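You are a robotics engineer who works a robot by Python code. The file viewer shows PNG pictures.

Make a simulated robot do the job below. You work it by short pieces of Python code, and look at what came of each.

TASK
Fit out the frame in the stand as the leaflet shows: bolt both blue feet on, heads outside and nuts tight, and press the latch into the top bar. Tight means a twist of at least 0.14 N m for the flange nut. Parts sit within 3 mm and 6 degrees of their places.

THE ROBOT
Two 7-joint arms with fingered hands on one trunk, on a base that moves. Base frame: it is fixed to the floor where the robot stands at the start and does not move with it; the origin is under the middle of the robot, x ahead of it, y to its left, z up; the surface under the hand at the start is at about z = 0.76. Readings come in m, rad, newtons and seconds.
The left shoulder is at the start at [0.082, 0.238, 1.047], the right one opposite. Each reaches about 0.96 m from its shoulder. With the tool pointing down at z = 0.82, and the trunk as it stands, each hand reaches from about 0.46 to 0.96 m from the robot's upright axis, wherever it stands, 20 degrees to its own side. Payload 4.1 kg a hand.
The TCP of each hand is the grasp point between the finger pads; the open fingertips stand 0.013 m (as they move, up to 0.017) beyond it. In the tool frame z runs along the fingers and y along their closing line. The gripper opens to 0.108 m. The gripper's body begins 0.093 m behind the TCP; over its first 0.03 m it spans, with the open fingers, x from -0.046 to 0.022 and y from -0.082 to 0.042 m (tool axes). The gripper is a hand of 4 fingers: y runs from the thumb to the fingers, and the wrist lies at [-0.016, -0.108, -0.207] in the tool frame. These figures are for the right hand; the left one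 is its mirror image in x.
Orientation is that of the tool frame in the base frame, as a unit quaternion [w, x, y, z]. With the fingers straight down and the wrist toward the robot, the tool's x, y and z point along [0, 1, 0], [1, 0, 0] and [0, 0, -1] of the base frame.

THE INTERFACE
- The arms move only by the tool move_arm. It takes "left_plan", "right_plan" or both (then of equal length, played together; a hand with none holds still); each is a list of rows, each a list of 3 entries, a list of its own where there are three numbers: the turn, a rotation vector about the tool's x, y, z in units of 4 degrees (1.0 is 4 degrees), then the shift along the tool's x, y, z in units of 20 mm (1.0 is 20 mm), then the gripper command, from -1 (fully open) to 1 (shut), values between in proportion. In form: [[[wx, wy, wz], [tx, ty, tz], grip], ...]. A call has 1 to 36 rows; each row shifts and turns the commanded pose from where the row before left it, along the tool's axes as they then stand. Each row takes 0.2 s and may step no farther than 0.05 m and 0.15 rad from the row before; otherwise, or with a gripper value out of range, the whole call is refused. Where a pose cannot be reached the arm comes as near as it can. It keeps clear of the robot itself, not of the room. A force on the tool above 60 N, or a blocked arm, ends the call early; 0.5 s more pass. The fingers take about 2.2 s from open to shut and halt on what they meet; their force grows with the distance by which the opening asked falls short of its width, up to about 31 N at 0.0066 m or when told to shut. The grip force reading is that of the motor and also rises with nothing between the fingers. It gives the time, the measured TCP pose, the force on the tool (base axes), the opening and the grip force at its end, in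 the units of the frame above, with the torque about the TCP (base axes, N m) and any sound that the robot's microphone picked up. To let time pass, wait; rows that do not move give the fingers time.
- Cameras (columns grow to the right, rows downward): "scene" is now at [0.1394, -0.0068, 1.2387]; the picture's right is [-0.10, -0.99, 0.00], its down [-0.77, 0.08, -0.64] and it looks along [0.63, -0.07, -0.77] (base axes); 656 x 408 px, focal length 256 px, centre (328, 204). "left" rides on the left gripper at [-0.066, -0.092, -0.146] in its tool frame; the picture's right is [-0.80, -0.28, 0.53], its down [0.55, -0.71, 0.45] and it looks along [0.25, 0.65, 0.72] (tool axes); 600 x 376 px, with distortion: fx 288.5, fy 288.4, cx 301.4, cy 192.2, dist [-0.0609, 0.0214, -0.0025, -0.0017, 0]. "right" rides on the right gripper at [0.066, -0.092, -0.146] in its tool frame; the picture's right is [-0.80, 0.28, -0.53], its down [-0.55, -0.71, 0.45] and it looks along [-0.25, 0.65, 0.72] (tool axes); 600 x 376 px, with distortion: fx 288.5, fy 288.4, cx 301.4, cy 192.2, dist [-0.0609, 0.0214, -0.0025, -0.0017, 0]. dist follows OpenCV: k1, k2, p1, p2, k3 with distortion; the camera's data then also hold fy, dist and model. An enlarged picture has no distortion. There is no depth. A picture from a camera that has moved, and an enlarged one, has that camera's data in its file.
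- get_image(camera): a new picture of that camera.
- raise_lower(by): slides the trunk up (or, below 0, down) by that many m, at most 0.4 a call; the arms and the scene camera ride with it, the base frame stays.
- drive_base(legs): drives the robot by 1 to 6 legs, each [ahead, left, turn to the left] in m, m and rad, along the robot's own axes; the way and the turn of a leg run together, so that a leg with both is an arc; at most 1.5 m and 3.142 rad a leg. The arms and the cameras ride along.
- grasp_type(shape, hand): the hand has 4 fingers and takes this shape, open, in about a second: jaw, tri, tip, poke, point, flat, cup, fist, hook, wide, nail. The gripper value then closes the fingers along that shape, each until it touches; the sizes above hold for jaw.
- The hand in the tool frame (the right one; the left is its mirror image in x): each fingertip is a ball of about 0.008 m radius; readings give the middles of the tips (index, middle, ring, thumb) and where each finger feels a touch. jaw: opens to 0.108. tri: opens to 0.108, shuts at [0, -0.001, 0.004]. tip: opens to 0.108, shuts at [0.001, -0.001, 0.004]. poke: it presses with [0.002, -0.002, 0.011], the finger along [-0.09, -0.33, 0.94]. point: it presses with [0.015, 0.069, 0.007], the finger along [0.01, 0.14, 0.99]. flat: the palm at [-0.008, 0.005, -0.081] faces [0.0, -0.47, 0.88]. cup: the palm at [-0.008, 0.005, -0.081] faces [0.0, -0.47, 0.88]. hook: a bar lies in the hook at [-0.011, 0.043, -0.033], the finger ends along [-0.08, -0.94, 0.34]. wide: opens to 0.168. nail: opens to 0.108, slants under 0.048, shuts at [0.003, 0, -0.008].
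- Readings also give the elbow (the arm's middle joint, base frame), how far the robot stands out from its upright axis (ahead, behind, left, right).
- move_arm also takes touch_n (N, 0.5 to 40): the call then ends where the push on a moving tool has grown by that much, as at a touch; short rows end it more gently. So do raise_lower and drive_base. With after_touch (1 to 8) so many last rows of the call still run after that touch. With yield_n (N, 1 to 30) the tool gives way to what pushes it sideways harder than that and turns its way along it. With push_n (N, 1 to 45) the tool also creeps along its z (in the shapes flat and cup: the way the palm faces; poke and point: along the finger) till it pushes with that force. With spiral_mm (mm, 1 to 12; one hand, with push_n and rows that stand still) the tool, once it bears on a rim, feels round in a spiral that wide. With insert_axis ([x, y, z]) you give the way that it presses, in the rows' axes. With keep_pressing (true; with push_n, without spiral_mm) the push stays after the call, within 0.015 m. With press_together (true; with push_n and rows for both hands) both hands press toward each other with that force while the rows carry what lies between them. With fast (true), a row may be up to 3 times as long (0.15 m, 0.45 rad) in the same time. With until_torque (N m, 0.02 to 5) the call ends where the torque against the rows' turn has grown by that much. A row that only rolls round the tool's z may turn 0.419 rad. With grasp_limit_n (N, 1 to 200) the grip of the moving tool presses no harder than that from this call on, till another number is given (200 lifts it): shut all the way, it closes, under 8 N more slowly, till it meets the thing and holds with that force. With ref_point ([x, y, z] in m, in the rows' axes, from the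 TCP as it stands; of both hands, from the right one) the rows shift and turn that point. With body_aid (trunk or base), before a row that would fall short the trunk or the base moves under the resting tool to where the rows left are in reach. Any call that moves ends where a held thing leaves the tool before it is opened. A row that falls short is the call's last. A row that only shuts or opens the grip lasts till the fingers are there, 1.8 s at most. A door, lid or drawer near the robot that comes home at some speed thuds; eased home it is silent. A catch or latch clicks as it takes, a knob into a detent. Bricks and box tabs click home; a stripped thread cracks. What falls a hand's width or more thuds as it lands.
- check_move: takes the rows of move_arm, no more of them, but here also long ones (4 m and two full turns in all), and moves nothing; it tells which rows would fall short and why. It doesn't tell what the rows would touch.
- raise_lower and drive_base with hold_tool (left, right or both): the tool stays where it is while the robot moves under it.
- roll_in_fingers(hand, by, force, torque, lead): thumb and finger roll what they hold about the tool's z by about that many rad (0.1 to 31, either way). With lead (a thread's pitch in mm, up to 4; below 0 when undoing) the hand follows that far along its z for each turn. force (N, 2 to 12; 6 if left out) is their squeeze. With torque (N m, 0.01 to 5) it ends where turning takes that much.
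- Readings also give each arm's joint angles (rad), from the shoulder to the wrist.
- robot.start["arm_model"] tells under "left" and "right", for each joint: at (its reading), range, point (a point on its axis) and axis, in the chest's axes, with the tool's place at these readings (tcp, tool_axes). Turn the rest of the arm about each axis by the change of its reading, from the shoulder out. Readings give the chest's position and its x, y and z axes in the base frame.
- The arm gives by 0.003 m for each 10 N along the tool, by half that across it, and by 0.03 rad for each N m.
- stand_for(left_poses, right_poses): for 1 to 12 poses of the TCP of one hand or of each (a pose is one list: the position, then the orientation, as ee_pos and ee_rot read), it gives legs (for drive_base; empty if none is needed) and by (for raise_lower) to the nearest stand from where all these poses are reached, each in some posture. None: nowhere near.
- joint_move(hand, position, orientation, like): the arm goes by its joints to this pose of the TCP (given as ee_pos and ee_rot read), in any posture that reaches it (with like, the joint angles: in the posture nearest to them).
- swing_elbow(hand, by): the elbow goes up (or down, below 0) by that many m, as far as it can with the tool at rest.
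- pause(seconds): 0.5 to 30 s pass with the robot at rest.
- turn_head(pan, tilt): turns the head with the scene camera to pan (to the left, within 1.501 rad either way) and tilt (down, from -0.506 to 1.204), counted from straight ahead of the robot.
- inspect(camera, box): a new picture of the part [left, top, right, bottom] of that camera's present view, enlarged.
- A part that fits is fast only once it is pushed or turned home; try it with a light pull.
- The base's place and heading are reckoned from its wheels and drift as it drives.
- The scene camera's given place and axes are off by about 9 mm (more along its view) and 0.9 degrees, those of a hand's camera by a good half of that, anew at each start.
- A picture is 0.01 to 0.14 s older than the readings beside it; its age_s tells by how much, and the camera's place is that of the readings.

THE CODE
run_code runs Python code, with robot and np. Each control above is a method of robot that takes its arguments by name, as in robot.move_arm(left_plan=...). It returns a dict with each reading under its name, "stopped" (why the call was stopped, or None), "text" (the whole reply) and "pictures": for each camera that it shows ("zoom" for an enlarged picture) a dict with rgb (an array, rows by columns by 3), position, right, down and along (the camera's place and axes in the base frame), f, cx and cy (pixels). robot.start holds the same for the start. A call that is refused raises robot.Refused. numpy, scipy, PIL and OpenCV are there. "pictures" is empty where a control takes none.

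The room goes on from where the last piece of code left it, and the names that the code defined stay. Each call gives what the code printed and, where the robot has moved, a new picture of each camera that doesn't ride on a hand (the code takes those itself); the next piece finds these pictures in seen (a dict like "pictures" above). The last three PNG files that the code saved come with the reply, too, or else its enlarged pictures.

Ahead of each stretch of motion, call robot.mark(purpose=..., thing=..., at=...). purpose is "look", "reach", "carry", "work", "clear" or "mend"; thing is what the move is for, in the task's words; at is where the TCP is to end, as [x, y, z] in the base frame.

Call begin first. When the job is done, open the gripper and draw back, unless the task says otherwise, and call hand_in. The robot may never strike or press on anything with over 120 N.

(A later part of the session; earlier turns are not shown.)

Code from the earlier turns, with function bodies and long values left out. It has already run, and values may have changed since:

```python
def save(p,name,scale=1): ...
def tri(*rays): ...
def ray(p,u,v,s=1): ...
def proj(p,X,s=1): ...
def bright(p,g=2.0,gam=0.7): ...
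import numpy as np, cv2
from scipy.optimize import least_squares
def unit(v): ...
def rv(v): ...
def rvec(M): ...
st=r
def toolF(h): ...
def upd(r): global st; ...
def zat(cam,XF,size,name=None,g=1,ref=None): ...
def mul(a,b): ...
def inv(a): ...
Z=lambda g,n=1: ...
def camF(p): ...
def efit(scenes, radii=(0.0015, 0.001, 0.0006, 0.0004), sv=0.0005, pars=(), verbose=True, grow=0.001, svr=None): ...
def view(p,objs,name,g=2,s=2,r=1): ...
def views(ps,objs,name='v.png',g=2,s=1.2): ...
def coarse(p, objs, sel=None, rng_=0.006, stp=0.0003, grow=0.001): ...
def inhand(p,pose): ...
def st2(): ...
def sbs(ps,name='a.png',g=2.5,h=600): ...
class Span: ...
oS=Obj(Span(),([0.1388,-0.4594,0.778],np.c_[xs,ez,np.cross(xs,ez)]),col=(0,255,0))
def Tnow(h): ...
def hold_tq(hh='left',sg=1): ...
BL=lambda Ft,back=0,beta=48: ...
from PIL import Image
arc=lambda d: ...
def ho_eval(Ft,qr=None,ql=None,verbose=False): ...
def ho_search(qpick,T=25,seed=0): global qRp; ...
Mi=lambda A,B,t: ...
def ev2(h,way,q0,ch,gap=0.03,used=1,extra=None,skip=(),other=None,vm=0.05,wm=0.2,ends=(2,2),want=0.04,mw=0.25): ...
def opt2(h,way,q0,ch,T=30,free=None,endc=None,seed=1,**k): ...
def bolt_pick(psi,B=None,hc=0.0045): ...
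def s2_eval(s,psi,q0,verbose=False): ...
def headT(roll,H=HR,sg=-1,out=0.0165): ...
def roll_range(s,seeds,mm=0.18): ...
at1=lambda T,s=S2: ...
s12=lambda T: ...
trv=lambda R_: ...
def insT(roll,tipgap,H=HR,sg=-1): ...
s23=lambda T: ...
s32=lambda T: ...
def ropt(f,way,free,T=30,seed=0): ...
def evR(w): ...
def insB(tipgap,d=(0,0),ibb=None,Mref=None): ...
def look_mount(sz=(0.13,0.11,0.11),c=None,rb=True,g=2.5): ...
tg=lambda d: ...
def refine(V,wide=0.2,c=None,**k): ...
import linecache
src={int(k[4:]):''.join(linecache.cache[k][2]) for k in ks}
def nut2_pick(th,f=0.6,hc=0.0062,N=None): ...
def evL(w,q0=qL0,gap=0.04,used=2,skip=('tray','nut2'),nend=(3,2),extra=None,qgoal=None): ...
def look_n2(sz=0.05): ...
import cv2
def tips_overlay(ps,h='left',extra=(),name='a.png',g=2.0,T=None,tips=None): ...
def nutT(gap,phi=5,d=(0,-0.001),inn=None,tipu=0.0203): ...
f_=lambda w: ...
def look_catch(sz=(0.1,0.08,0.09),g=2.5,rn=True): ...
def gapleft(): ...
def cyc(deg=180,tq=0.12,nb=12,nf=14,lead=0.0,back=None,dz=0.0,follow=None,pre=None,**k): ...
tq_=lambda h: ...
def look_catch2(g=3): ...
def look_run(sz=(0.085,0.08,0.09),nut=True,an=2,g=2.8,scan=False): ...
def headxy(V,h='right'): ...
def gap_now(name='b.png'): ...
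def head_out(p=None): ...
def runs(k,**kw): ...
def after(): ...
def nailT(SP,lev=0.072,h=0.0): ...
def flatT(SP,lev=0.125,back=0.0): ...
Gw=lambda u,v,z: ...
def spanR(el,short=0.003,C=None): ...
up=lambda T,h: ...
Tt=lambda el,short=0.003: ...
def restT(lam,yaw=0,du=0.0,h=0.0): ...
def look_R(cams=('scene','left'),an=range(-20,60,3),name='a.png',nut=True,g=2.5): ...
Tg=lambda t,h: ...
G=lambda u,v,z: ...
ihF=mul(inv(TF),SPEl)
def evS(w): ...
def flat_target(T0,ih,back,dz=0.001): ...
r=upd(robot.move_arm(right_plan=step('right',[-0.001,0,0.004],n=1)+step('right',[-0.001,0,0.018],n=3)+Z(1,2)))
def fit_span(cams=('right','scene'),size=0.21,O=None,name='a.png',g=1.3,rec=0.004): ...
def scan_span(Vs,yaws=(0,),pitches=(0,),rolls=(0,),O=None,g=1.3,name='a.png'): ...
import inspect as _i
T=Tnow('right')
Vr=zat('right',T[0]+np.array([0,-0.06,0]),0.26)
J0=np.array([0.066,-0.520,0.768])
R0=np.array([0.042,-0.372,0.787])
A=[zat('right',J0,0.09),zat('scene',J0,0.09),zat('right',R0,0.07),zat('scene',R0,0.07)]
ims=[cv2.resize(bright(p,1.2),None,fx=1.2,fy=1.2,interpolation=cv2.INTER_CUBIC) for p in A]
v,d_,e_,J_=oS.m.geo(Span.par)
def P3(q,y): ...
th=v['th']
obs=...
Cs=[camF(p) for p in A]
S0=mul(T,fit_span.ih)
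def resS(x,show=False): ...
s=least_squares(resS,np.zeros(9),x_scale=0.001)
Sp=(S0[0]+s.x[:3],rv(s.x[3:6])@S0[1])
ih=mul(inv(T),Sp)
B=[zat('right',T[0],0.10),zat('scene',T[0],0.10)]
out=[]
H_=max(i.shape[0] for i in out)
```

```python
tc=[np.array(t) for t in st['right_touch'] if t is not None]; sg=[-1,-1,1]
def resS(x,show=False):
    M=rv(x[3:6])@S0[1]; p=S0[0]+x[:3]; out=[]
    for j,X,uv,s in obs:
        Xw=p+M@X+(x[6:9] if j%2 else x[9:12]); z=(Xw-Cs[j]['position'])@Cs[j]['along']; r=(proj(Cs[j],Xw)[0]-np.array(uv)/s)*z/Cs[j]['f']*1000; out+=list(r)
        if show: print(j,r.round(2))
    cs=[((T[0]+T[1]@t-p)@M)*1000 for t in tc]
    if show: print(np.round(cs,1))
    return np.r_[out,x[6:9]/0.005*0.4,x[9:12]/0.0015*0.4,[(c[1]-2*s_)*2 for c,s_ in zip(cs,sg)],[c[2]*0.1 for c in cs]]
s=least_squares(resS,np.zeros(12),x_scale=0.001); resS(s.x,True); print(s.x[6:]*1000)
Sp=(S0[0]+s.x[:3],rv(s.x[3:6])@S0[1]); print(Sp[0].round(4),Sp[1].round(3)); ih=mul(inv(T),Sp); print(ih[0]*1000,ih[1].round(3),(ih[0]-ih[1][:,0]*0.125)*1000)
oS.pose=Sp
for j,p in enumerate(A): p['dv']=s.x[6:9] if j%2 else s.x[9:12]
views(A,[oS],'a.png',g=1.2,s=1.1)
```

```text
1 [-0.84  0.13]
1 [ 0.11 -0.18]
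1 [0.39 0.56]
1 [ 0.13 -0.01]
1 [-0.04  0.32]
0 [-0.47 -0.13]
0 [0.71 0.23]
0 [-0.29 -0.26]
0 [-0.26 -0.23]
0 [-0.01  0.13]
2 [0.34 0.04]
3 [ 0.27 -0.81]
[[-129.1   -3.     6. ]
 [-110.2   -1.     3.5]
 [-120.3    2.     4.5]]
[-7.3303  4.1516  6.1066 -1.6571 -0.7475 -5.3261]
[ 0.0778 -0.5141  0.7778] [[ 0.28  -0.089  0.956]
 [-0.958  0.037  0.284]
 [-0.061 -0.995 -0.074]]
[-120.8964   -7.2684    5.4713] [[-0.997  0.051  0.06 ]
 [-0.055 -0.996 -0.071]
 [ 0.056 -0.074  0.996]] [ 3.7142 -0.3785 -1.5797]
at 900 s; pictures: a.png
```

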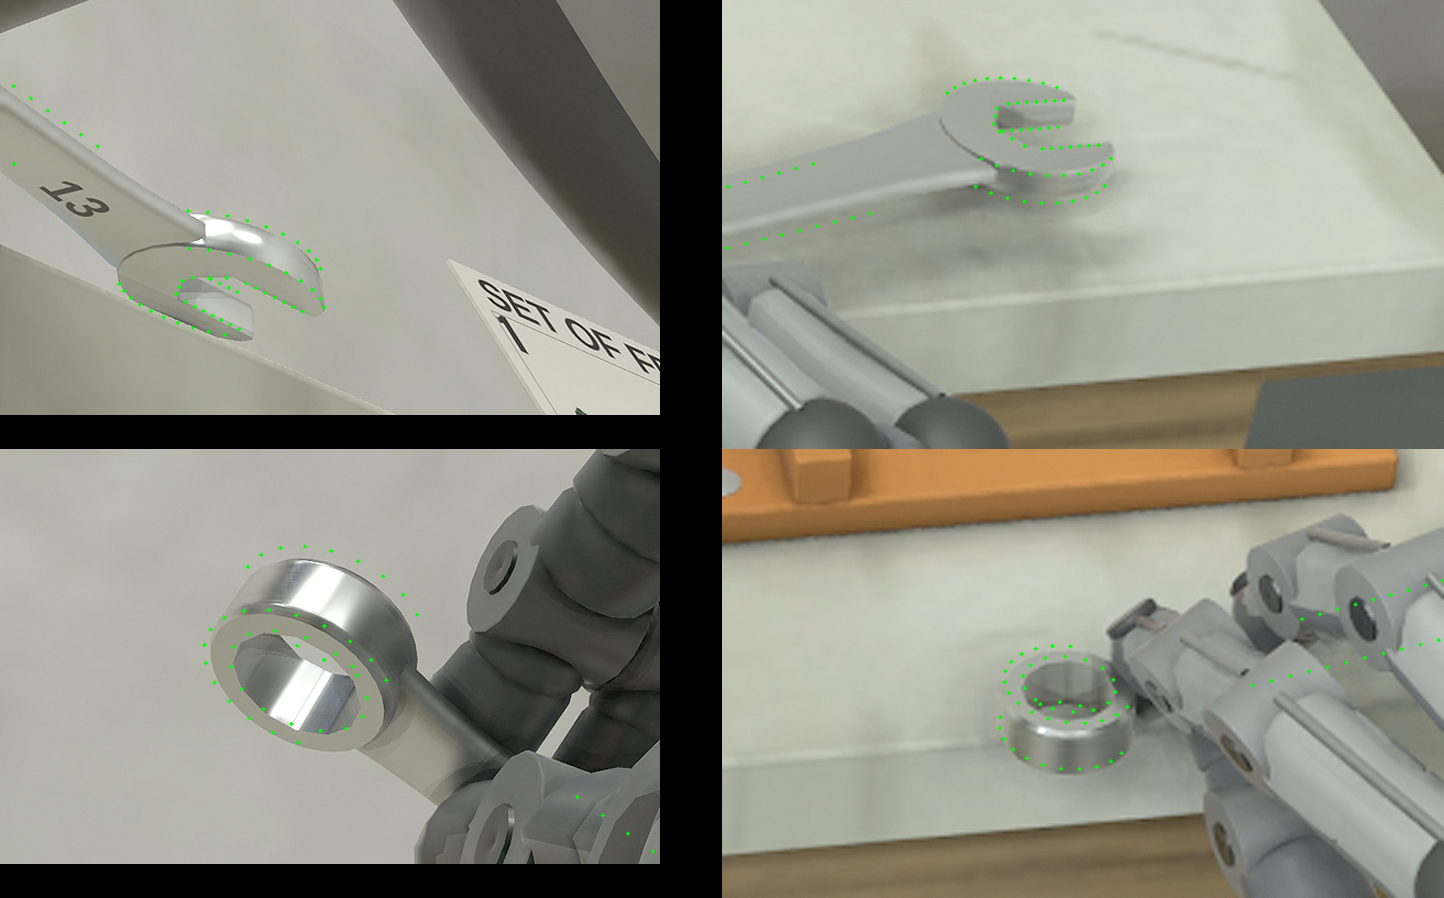

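```python
rr_=[ray(Cs[2],322,254,1.2),ray(Cs[3],377,262,1.2)]
print('ring',tri(*rr_))
print('notch',tri(ray(Cs[0],340,506,2),ray(Cs[1],502,232,2)))
print('cam right',Cs[0]['position'].round(4),'scene',Cs[1]['position'].round(4))
for j in range(4):
    oS.pose=Sp; oS.sp=0.02; oS.sr=0.2; p=A[j]; p['sv']=0.00001; p['dv0']=(s.x[6:9] if j%2 else s.x[9:12])*0; 
    oS.pose=(Sp[0]+(s.x[6:9] if j%2 else s.x[9:12]),Sp[1]); p.pop('dv',None)
    efit([([p],[oS])],grow=-0.006,radii=(0.0015,0.001,0.0006,0.0004),verbose=False)
    c=oS.pose[0] if j<2 else oS.pose[0]-oS.pose[1][:,0]*0.151
    print(j,c.round(4),'in hand',(((c-T[0])@T[1])*1000).round(1),'axis',(T[1].T@oS.pose[1][:,0]).round(3),'normal',(T[1].T@oS.pose[1][:,1]).round(3)); A[j]['fitp']=oS.pose
ims=[]
for j in range(4):
    oS.pose=A[j]['fitp']; ims.append(view(A[j],[oS],None,1.2,1.1))
H=max(i.shape[0] for i in ims); Wd=max(i.shape[1] for i in ims); ims=[np.pad(i,((0,H-i.shape[0]),(0,Wd-i.shape[1]),(0,0))) for i in ims]; save(np.vstack([np.hstack(ims[:2]),np.hstack(ims[2:])]),'a.png')
```

```text
ring (array([ 0.0434, -0.3699,  0.7828]), array([0.0002, 0.0002]))
notch (array([ 0.0849, -0.5128,  0.7736]), array([0.0015, 0.0015]))
cam right [-0.1061 -0.3695  0.6979] scene [-0.4883 -0.1991  1.2733]
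0 [ 0.0823 -0.5196  0.7747] in hand [-127.3  -10.4    8.7] axis [-0.996 -0.085 -0.011] normal [ 0.086 -0.991 -0.102]
1 [ 0.084  -0.5177  0.7721] in hand [-125.9  -13.    10.7] axis [-0.987 -0.072  0.14 ] normal [ 0.062 -0.995 -0.075]
2 [ 0.045  -0.3704  0.7875] in hand [26.6  1.6  6. ] axis [-0.993 -0.114  0.008] normal [ 0.113 -0.989 -0.095]
3 [ 0.0402 -0.3695  0.7808] in hand [28.4 -5.2  1.6] axis [-0.997  0.048 -0.052] normal [-0.045 -0.997 -0.057]
at 900 s; pictures: a.png
```

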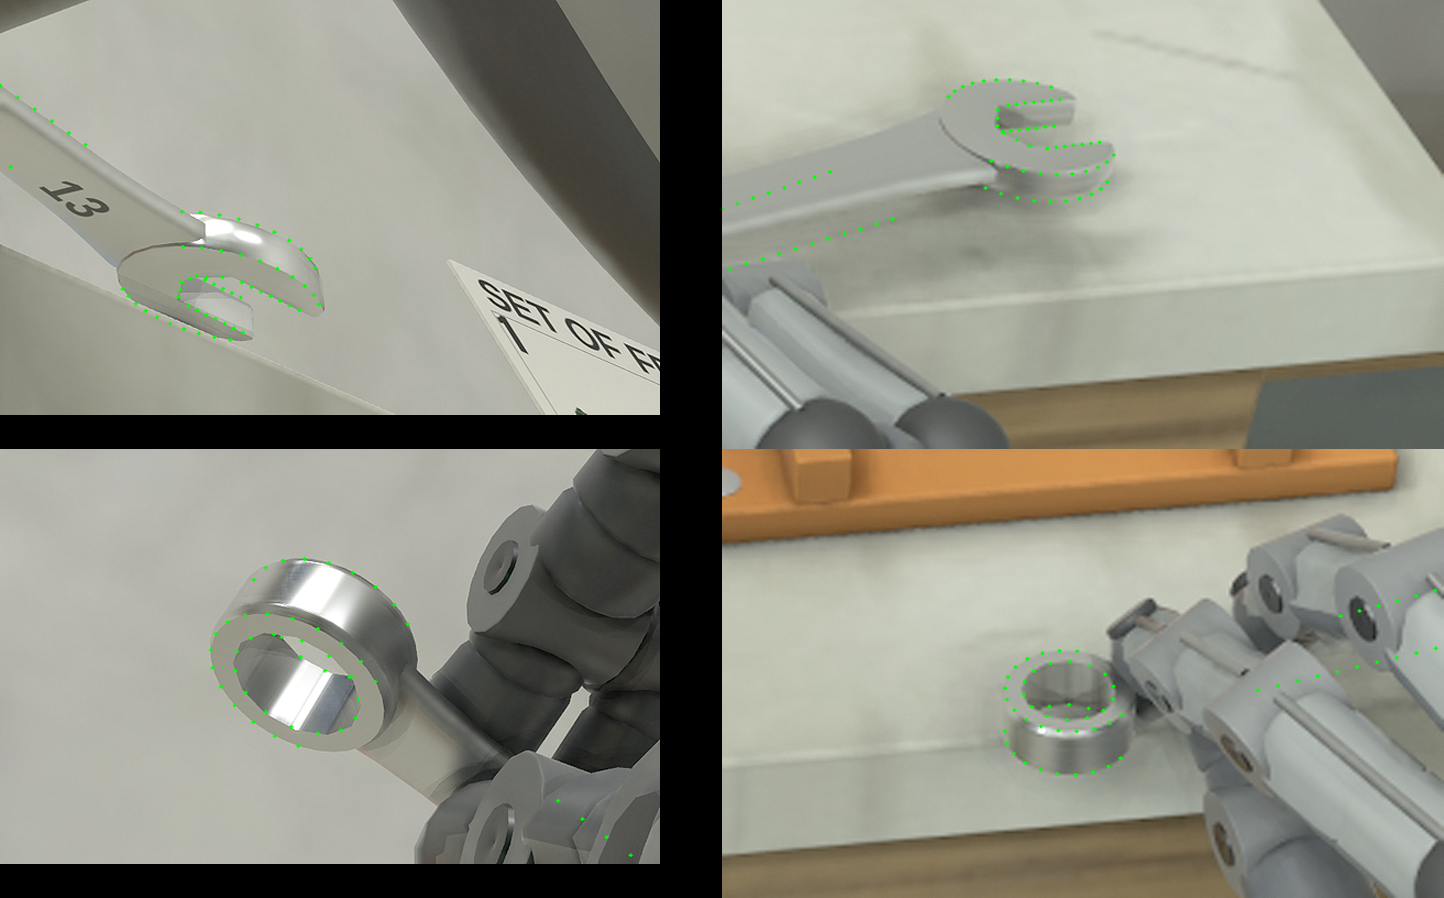

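```python
Span.par['L']=154.4
ring=np.array([26.6,1.6,6.0])/1000; jaw=np.array([-127.3,-10.4,8.7])/1000; ax=unit(jaw-ring); nn=np.array([0.08,-0.99,-0.10]); nn=unit(nn-ax*(nn@ax))
fit_span.ih=(jaw,np.c_[ax,nn,np.cross(ax,nn)])
def fit_span2(cams=('right','scene'),name='a.png',g=1.2,O=None,rec=0.003):
    O=[oS] if O is None else O; T=Tnow('right'); oS.pose=mul(T,fit_span.ih); oS.sp=0.003; oS.sr=0.04; Vs=[]
    for k in cams:
        V_=[zat(k,oS.pose[0]-oS.pose[1][:,0]*0.01,0.09),zat(k,oS.pose[0]-oS.pose[1][:,0]*0.15,0.07)]
        for p in V_: p['sv']=0.00005 if k=='right' else 0.004; p['dv0']=np.zeros(3) if k=='right' else coarse(p,O,[oS],rng_=0.007)[0]
        Vs+=V_
    efit([(Vs,O)],grow=-0.006,radii=(rec,0.0015,0.0008,0.0005),verbose=False); views(Vs,O,name,g=g,s=1.1); ih=inhand(Vs[0],oS.pose); fit_span.ih=ih
    print('pinch point in hand',((ih[0]-ih[1][:,0]*0.127)*1000).round(1),'jaw',(ih[0]*1000).round(1),'axis',ih[1][:,0].round(3),'normal',ih[1][:,1].round(3),'jaw at',oS.pose[0].round(4)); return Vs
Vs=fit_span2()
print([ (p['dv']*1000).round(1) for p in Vs]); print('planned',ihF)
Vr2=zat('right',T[0]+np.array([0,-0.06,0]),0.26)
d=np.abs(cv2.GaussianBlur(Vr2['rgb'].astype(float),(0,0),1)-cv2.GaussianBlur(Vr['rgb'].astype(float),(0,0),1)).mean(2); print(d.max(),d.mean()); save(np.clip(d*8,0,255).astype(np.uint8)[...,None].repeat(3,2),'b.png')
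for i in [k for k in sorted(src) if k>=270]: pass
ks=sorted([k for k in linecache.cache if str(k).startswith('code')],key=lambda k:int(k[4:])); src={int(k[4:]):''.join(linecache.cache[k][2]) for k in ks}; print(len(src),max(src))
```

```text
pinch point in hand [ 0.1 -0.6  6.4] jaw [-126.3  -12.3    7.6] axis [-0.996 -0.092  0.01 ] normal [ 0.091 -0.993 -0.079] jaw at [ 0.0811 -0.519   0.7729]
[array([ 0.,  0., -0.]), array([ 0., -0.,  0.]), array([-2.1,  0.5, -3.7]), array([-3.7,  1.1, -4.5])]
planned (array([-0.1253, -0.001 ,  0.005 ]), array([[-1.,  0.,  0.],
       [ 0., -1.,  0.],
       [-0.,  0.,  1.]]))
132.8857123640954 2.6531665110010865
348 347
at 909 s; pictures: a.png, b.png
```

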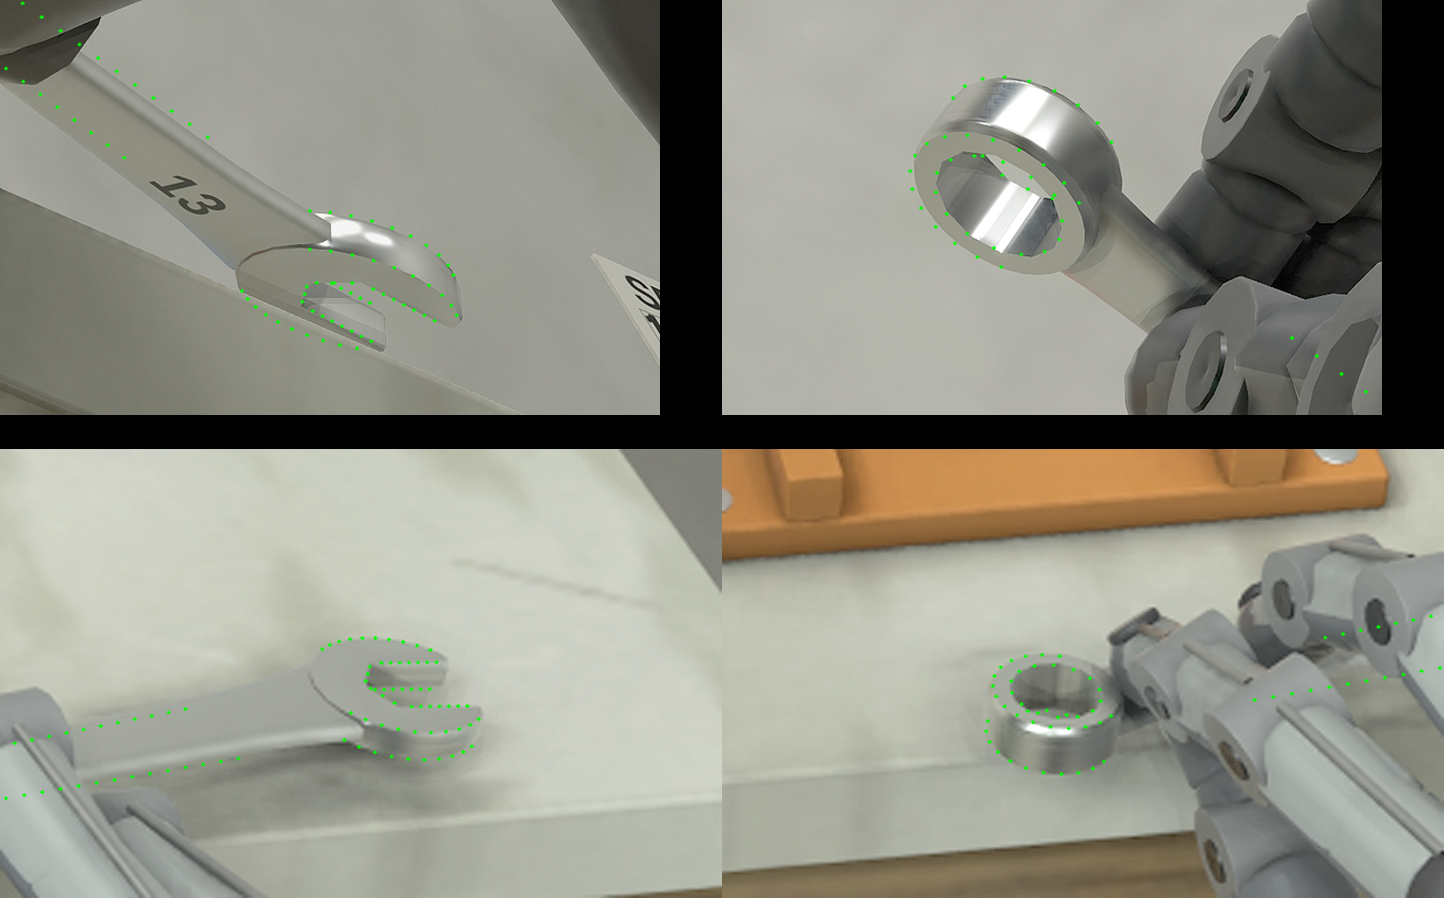

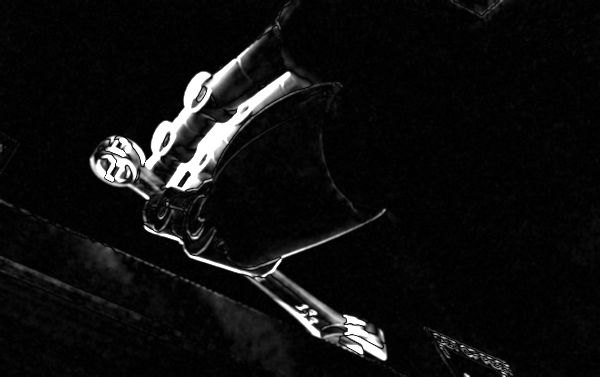

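```python
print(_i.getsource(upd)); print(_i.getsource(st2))
r=robot.get_image(camera='right'); print([k for k in r.keys()]); print(r['text'][:1500])
for i in range(335,343): print('#',i); print(src[i][:1800])
```

```text
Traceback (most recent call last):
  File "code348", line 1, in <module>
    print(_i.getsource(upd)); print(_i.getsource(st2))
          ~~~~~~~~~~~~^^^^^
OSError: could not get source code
at 909 s; pictures: none, as the robot has not moved
```

```python
r=robot.get_image(camera='right'); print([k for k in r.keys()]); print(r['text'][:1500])
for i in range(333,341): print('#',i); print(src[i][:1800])
```

```text
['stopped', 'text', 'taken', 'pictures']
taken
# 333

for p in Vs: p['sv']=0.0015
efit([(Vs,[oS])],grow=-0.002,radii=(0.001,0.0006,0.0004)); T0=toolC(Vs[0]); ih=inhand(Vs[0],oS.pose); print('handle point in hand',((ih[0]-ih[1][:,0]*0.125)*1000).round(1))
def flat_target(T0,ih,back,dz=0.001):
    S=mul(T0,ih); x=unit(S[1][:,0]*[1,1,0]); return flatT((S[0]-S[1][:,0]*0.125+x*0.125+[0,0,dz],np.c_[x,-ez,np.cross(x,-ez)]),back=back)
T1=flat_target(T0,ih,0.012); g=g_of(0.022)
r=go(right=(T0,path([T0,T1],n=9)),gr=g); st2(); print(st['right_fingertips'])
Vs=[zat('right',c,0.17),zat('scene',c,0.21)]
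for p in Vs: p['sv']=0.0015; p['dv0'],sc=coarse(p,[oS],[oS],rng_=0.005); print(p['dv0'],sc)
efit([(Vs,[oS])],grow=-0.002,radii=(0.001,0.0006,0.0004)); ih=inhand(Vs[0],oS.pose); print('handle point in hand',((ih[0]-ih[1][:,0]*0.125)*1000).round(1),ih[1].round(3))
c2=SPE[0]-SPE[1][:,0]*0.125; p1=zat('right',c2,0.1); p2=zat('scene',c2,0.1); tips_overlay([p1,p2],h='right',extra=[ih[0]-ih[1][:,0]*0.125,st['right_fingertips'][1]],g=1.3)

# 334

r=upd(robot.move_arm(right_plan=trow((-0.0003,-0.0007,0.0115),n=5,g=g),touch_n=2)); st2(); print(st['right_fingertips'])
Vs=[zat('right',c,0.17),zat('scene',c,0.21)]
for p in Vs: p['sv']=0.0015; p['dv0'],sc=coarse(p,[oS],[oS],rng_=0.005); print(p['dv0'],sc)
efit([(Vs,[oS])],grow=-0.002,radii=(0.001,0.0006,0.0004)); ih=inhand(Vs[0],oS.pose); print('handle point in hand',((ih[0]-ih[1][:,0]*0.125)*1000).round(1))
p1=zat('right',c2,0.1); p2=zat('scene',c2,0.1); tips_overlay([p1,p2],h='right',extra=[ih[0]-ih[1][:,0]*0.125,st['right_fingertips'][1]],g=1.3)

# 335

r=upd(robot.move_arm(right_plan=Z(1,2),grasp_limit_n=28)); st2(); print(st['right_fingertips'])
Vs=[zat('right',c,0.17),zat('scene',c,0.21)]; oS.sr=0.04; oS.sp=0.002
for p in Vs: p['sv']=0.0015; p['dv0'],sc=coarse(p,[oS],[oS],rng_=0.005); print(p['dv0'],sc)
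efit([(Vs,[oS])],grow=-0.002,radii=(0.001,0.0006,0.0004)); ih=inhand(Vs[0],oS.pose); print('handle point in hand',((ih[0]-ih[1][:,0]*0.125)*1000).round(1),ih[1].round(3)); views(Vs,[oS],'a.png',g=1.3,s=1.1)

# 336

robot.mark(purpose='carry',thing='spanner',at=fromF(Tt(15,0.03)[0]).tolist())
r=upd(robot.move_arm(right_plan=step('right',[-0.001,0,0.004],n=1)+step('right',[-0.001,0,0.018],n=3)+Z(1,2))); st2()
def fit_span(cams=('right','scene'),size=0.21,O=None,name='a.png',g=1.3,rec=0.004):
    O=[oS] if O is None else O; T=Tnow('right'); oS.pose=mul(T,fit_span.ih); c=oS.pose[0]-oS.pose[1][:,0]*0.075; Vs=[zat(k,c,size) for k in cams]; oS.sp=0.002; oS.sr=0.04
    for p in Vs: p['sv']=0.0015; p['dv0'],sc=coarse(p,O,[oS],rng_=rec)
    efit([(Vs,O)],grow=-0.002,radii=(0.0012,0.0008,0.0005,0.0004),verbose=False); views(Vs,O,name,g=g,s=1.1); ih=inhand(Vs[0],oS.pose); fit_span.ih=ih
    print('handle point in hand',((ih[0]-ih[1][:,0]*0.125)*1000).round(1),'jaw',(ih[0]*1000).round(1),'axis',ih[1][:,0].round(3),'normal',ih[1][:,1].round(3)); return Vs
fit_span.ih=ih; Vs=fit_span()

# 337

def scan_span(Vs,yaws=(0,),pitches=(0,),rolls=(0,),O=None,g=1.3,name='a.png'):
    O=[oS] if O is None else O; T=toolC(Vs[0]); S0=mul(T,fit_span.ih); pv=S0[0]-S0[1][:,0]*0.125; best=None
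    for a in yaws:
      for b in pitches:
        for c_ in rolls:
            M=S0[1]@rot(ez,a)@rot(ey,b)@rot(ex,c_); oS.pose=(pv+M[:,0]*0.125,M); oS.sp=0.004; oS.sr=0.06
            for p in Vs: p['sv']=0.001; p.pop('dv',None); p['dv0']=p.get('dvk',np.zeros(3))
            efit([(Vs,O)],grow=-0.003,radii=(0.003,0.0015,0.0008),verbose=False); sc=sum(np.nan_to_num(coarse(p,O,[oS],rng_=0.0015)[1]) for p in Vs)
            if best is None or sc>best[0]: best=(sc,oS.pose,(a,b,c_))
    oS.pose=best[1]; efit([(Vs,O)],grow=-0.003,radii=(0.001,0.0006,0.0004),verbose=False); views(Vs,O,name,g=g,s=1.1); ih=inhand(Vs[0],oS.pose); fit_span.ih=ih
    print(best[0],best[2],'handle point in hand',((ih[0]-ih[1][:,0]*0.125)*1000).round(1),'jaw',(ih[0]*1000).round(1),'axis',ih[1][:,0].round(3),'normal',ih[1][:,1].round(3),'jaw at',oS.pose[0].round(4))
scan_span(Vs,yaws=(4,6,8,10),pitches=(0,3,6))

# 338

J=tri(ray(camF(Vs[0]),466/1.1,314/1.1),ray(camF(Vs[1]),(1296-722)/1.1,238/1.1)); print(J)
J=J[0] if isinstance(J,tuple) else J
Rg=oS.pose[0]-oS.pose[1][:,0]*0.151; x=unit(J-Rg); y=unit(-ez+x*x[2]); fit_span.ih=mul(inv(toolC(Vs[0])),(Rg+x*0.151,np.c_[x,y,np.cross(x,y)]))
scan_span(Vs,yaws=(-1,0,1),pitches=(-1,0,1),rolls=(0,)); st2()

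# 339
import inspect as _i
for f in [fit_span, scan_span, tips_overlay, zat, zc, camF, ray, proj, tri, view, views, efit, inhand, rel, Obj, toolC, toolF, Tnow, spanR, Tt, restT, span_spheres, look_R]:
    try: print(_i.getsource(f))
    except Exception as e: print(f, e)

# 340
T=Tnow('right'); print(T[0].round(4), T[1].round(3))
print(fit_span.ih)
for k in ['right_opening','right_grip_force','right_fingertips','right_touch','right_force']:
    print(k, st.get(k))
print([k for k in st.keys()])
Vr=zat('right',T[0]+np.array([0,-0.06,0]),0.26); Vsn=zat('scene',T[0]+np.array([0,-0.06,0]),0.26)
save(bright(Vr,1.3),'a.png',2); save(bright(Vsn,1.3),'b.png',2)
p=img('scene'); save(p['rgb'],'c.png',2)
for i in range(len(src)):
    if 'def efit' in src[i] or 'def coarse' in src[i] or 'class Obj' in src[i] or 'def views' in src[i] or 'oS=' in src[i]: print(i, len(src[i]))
at 911 s; pictures: none, as the robot has not moved
```

```python
r=upd(robot.pause(seconds=0.5)); st2(); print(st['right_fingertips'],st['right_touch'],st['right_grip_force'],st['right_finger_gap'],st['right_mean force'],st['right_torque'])
Vr3=zat('right',T[0]+np.array([0,-0.06,0]),0.26); save(np.vstack([bright(p,1.4) for p in (Vr,Vr3)]),'a.png',1.6)
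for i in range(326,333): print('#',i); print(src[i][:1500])
```

```text
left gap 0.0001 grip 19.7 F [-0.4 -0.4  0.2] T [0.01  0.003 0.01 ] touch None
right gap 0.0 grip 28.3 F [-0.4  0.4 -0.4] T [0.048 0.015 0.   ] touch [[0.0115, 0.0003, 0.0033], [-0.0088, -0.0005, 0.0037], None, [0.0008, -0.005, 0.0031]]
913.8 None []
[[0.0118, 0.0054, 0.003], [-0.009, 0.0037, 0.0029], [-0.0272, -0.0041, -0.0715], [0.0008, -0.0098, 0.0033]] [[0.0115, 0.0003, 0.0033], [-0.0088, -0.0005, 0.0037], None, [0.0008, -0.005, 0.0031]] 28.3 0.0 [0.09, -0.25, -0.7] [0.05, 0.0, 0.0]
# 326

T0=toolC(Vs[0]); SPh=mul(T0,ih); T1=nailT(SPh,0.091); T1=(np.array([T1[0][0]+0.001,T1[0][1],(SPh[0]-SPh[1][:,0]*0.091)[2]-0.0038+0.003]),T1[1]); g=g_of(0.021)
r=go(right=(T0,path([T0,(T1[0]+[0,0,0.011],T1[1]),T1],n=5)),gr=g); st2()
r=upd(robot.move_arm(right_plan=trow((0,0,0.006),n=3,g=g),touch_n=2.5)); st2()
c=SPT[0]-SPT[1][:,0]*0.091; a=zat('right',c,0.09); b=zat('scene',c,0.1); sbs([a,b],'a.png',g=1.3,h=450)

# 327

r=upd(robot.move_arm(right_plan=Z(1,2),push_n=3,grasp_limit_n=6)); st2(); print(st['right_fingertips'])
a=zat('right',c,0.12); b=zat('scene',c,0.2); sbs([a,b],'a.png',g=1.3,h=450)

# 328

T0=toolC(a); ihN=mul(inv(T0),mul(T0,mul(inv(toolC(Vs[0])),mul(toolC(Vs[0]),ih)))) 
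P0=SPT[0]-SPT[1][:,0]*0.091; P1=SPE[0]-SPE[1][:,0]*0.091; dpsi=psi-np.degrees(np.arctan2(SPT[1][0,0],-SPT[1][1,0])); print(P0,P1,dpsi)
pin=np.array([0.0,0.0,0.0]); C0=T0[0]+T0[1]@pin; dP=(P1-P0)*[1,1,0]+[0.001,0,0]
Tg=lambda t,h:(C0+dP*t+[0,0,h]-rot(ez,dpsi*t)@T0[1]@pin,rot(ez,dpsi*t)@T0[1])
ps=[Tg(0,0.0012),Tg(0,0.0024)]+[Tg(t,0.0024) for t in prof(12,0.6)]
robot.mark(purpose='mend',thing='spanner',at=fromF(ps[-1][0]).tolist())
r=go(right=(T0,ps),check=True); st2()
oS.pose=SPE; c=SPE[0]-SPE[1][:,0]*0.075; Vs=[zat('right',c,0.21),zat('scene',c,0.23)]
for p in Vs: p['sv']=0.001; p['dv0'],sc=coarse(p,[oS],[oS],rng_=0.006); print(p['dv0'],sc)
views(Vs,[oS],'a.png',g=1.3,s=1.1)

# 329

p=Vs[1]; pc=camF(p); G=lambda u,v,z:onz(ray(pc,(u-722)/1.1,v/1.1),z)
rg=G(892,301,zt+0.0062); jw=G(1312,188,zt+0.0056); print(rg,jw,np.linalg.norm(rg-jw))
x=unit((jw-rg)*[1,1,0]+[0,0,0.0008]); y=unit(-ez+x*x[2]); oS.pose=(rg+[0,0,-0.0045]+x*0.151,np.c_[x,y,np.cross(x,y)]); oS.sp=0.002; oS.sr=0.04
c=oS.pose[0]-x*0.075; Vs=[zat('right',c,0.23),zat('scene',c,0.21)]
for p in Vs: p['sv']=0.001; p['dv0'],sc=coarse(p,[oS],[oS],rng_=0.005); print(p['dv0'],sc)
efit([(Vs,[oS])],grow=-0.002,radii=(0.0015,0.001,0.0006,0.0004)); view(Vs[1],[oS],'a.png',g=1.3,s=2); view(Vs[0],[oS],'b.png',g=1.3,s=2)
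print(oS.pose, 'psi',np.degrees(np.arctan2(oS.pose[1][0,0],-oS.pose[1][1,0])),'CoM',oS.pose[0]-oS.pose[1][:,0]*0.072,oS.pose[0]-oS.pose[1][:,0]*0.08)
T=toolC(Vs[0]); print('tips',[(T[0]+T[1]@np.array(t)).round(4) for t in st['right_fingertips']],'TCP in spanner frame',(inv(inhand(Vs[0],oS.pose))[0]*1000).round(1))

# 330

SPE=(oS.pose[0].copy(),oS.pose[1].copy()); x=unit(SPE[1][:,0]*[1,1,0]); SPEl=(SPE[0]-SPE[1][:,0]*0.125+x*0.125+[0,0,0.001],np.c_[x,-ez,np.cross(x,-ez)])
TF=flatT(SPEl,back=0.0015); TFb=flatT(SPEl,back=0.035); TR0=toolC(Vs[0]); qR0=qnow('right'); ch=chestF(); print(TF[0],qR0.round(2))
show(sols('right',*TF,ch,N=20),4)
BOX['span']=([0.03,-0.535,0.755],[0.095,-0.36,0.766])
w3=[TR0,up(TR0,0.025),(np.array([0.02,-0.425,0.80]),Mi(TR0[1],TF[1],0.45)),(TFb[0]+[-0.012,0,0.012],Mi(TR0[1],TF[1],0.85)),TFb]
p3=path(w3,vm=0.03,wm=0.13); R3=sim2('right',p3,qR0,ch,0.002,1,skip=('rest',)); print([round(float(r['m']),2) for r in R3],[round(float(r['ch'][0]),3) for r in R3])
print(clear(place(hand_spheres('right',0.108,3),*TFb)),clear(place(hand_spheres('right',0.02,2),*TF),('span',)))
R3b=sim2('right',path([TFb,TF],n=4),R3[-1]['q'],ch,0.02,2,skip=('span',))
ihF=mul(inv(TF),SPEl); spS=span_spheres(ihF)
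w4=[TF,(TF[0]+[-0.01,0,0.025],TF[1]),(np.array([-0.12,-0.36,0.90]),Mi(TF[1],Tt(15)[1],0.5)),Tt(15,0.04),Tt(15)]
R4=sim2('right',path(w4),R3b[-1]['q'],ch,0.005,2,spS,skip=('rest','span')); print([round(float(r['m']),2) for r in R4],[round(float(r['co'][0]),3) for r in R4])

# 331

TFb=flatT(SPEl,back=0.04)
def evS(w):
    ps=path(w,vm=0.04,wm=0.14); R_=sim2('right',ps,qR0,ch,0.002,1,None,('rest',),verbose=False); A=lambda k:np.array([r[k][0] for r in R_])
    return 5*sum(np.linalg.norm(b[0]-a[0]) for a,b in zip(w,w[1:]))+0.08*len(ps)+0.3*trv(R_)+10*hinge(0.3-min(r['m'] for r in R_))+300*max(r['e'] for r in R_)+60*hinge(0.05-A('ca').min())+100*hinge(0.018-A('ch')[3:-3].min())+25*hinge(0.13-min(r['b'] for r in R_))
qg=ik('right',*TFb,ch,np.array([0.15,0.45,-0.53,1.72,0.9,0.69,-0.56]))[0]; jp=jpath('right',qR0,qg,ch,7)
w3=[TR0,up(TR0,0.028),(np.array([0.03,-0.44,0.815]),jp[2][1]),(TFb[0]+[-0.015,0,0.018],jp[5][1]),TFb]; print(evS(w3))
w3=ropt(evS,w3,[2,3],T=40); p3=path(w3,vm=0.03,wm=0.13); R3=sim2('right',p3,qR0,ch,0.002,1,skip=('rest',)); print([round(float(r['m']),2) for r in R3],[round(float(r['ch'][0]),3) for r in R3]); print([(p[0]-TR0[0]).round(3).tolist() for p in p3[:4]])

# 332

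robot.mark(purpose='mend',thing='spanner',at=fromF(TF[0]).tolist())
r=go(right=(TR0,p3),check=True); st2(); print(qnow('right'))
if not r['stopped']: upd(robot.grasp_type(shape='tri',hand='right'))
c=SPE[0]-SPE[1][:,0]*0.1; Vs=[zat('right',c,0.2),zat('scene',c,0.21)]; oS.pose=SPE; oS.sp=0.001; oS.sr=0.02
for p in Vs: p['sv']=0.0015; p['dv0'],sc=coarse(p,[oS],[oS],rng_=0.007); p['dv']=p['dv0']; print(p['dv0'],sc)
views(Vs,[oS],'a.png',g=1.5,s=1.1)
at 915 s; pictures: scene, a.png
```

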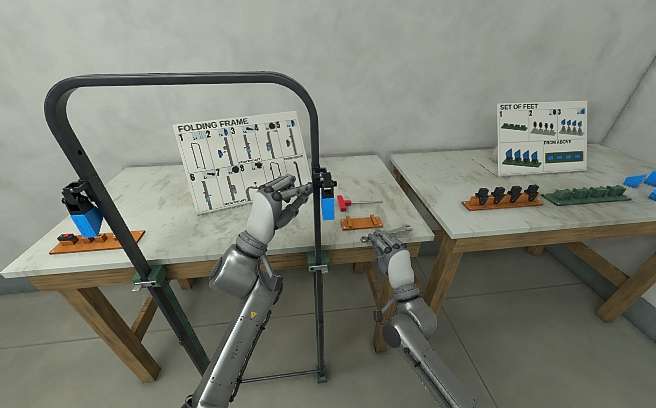

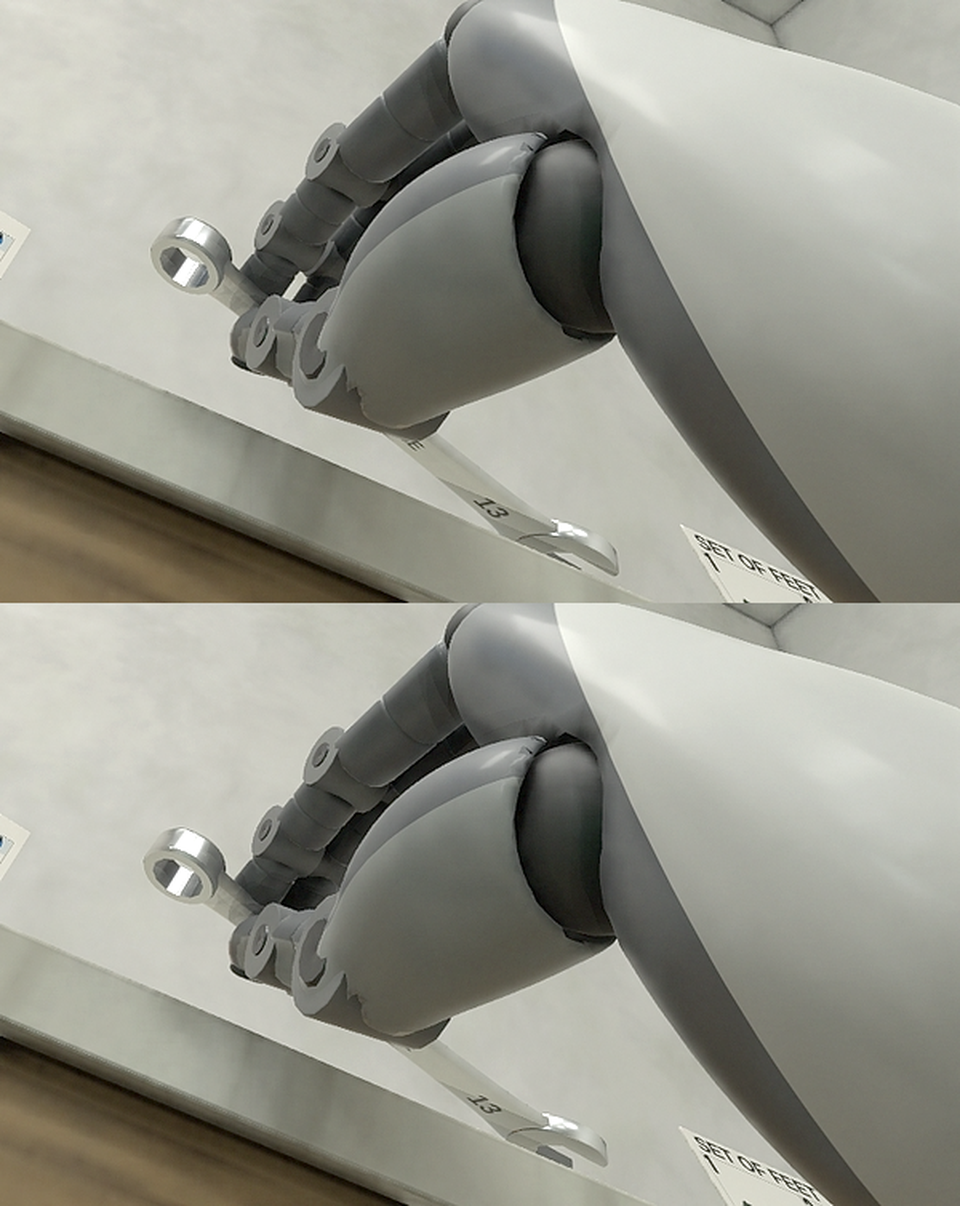

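```python
hist=[]
for k in range(8):
    r=upd(robot.pause(seconds=0.7)); f_=np.array(st['right_fingertips'])*1000; print(st['t'],f_[[0,1,3]].round(1).tolist(),st['right_grip_force'],[None if t is None else (np.array(t)*1000).round(1).tolist() for t in st['right_touch']])
Vs=fit_span2(cams=('right',),rec=0.004)
```

```text
917.9 [[5.8, 6.2, 4.4], [-11.3, 3.9, 3.1], [0.7, -8.5, 2.9]] 27.5 [[5.6, 2.2, 4.2], [-9.8, -1.4, 3.0], None, [0.3, -3.6, 2.7]]
918.9 [[10.3, 7.1, 4.1], [-11.3, 3.9, 3.1], [0.7, -8.5, 2.9]] 27.8 [[9.9, 2.0, 3.7], [-10.0, -1.5, 3.6], None, [-0.3, -3.9, 2.3]]
920.0 [[3.7, 5.6, 3.6], [-11.3, 3.9, 3.1], [1.4, -8.1, 2.4]] 28.3 [[4.6, 1.3, 3.4], [-9.9, 0.4, 3.5], None, [0.0, -3.6, 3.0]]
921.0 [[10.6, 5.1, 3.4], [-11.1, 4.8, 3.4], [1.2, -8.4, 3.7]] 27.7 [[11.1, 1.0, 3.1], [-10.7, -1.6, 3.0], None, [0.9, -3.6, 2.8]]
922.1 [[7.4, 6.1, 3.9], [-11.0, 4.3, 3.0], [1.2, -8.4, 3.7]] 27.7 [[8.3, 1.9, 3.5], [-11.2, -0.5, 2.9], None, [0.3, -4.1, 2.7]]
923.1 [[11.4, 5.1, 3.6], [-6.5, 4.9, 4.2], [1.2, -8.4, 3.7]] 27.9 [[12.0, 0.0, 2.0], [-5.8, -0.1, 3.5], None, [0.7, -4.5, 2.9]]
924.2 [[6.4, 6.8, 4.4], [-9.8, 4.1, 2.5], [0.7, -8.7, 2.5]] 27.8 [[6.3, 2.0, 4.4], [-9.8, 0.3, 3.1], None, [-0.1, -3.3, 3.2]]
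925.2 [[5.2, 7.6, 3.5], [-7.4, 4.8, 3.7], [0.7, -8.7, 2.5]] 28.2 [[5.4, 3.8, 2.7], [-6.3, 1.1, 3.0], None, [0.4, -2.1, 3.2]]
pinch point in hand [-0.3  1.9  7.2] jaw [-126.5  -12.8    8.8] axis [-0.993 -0.116  0.013] normal [ 0.115 -0.992 -0.041] jaw at [ 0.0823 -0.5188  0.7724]
at 928 s; pictures: scene, a.png
```

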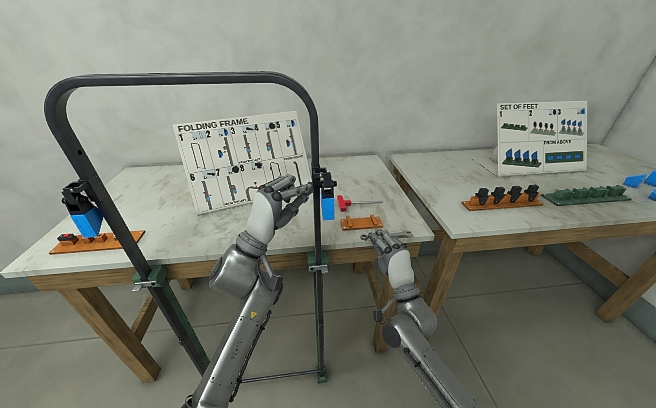

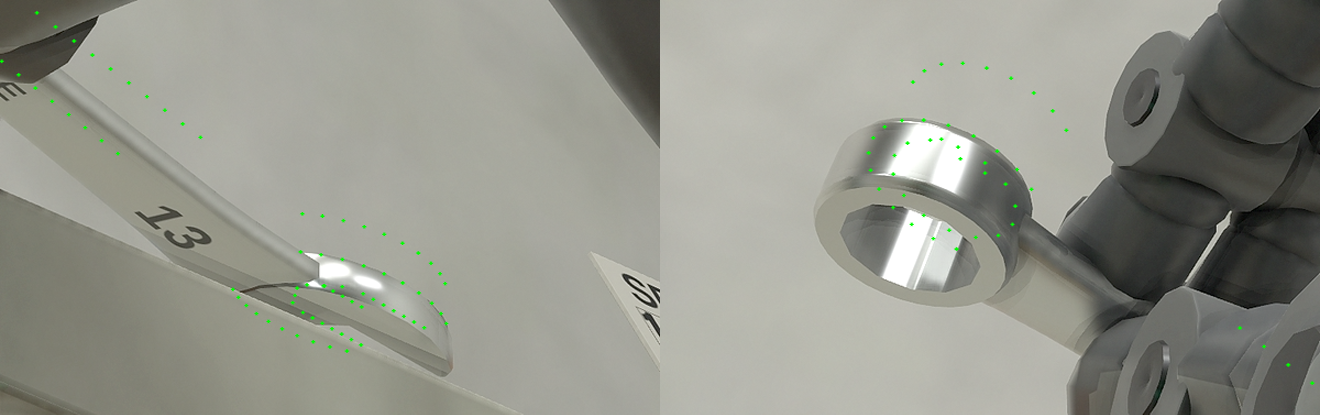

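```python
robot.mark(purpose='mend',thing='spanner',at=list(st['right_ee_pos']))
r=upd(robot.move_arm(right_plan=Z(1,2),grasp_limit_n=12))
def watch(n=4,dt=0.6):
    for k in range(n):
        if k: upd(robot.pause(seconds=dt))
        f_=np.array(st['right_fingertips'])*1000; print(st['t'],f_[[0,1,3]].round(1).tolist(),st['right_grip_force'],[None if t is None else (np.array(t)*1000).round(1).tolist() for t in st['right_touch']])
watch(5)
Vr4=zat('right',T[0]+np.array([0,-0.06,0]),0.26); Vs4=zat('scene',T[0]+np.array([0,-0.06,0]),0.26); save(bright(Vr4,1.3),'a.png',2); save(bright(Vs4,1.2),'b.png',2)
```

```text
929.6 [[9.2, 6.5, 3.7], [-9.3, 5.4, 4.3], [1.2, -9.0, 3.1]] 12.6 [[8.7, 2.2, 4.9], [-9.2, -0.2, 3.3], None, [0.2, -4.7, 4.0]]
930.5 [[10.8, 6.9, 4.1], [-8.4, 5.9, 4.7], [1.2, -9.0, 3.1]] 12.4 [[10.1, 2.5, 3.9], [-9.8, 0.3, 4.5], None, [0.1, -3.0, 3.2]]
931.5 [[9.0, 7.5, 4.3], [-8.4, 5.9, 4.7], [1.2, -9.0, 3.1]] 12.4 [[9.9, 2.0, 4.6], [-8.9, -0.3, 3.5], None, [-0.3, -3.3, 4.0]]
932.4 [[9.0, 7.5, 4.3], [-8.4, 5.9, 4.7], [1.2, -9.0, 3.1]] 11.8 [[10.3, 1.9, 4.7], [-8.5, -0.4, 4.3], None, [0.2, -2.8, 4.1]]
933.4 [[9.0, 7.5, 4.3], [-8.4, 5.9, 4.7], [1.2, -9.0, 3.1]] 12.3 [[9.9, 1.8, 4.4], [-9.0, 0.1, 3.5], None, [0.2, -2.6, 3.9]]
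at 936 s; pictures: scene, a.png, b.png
```

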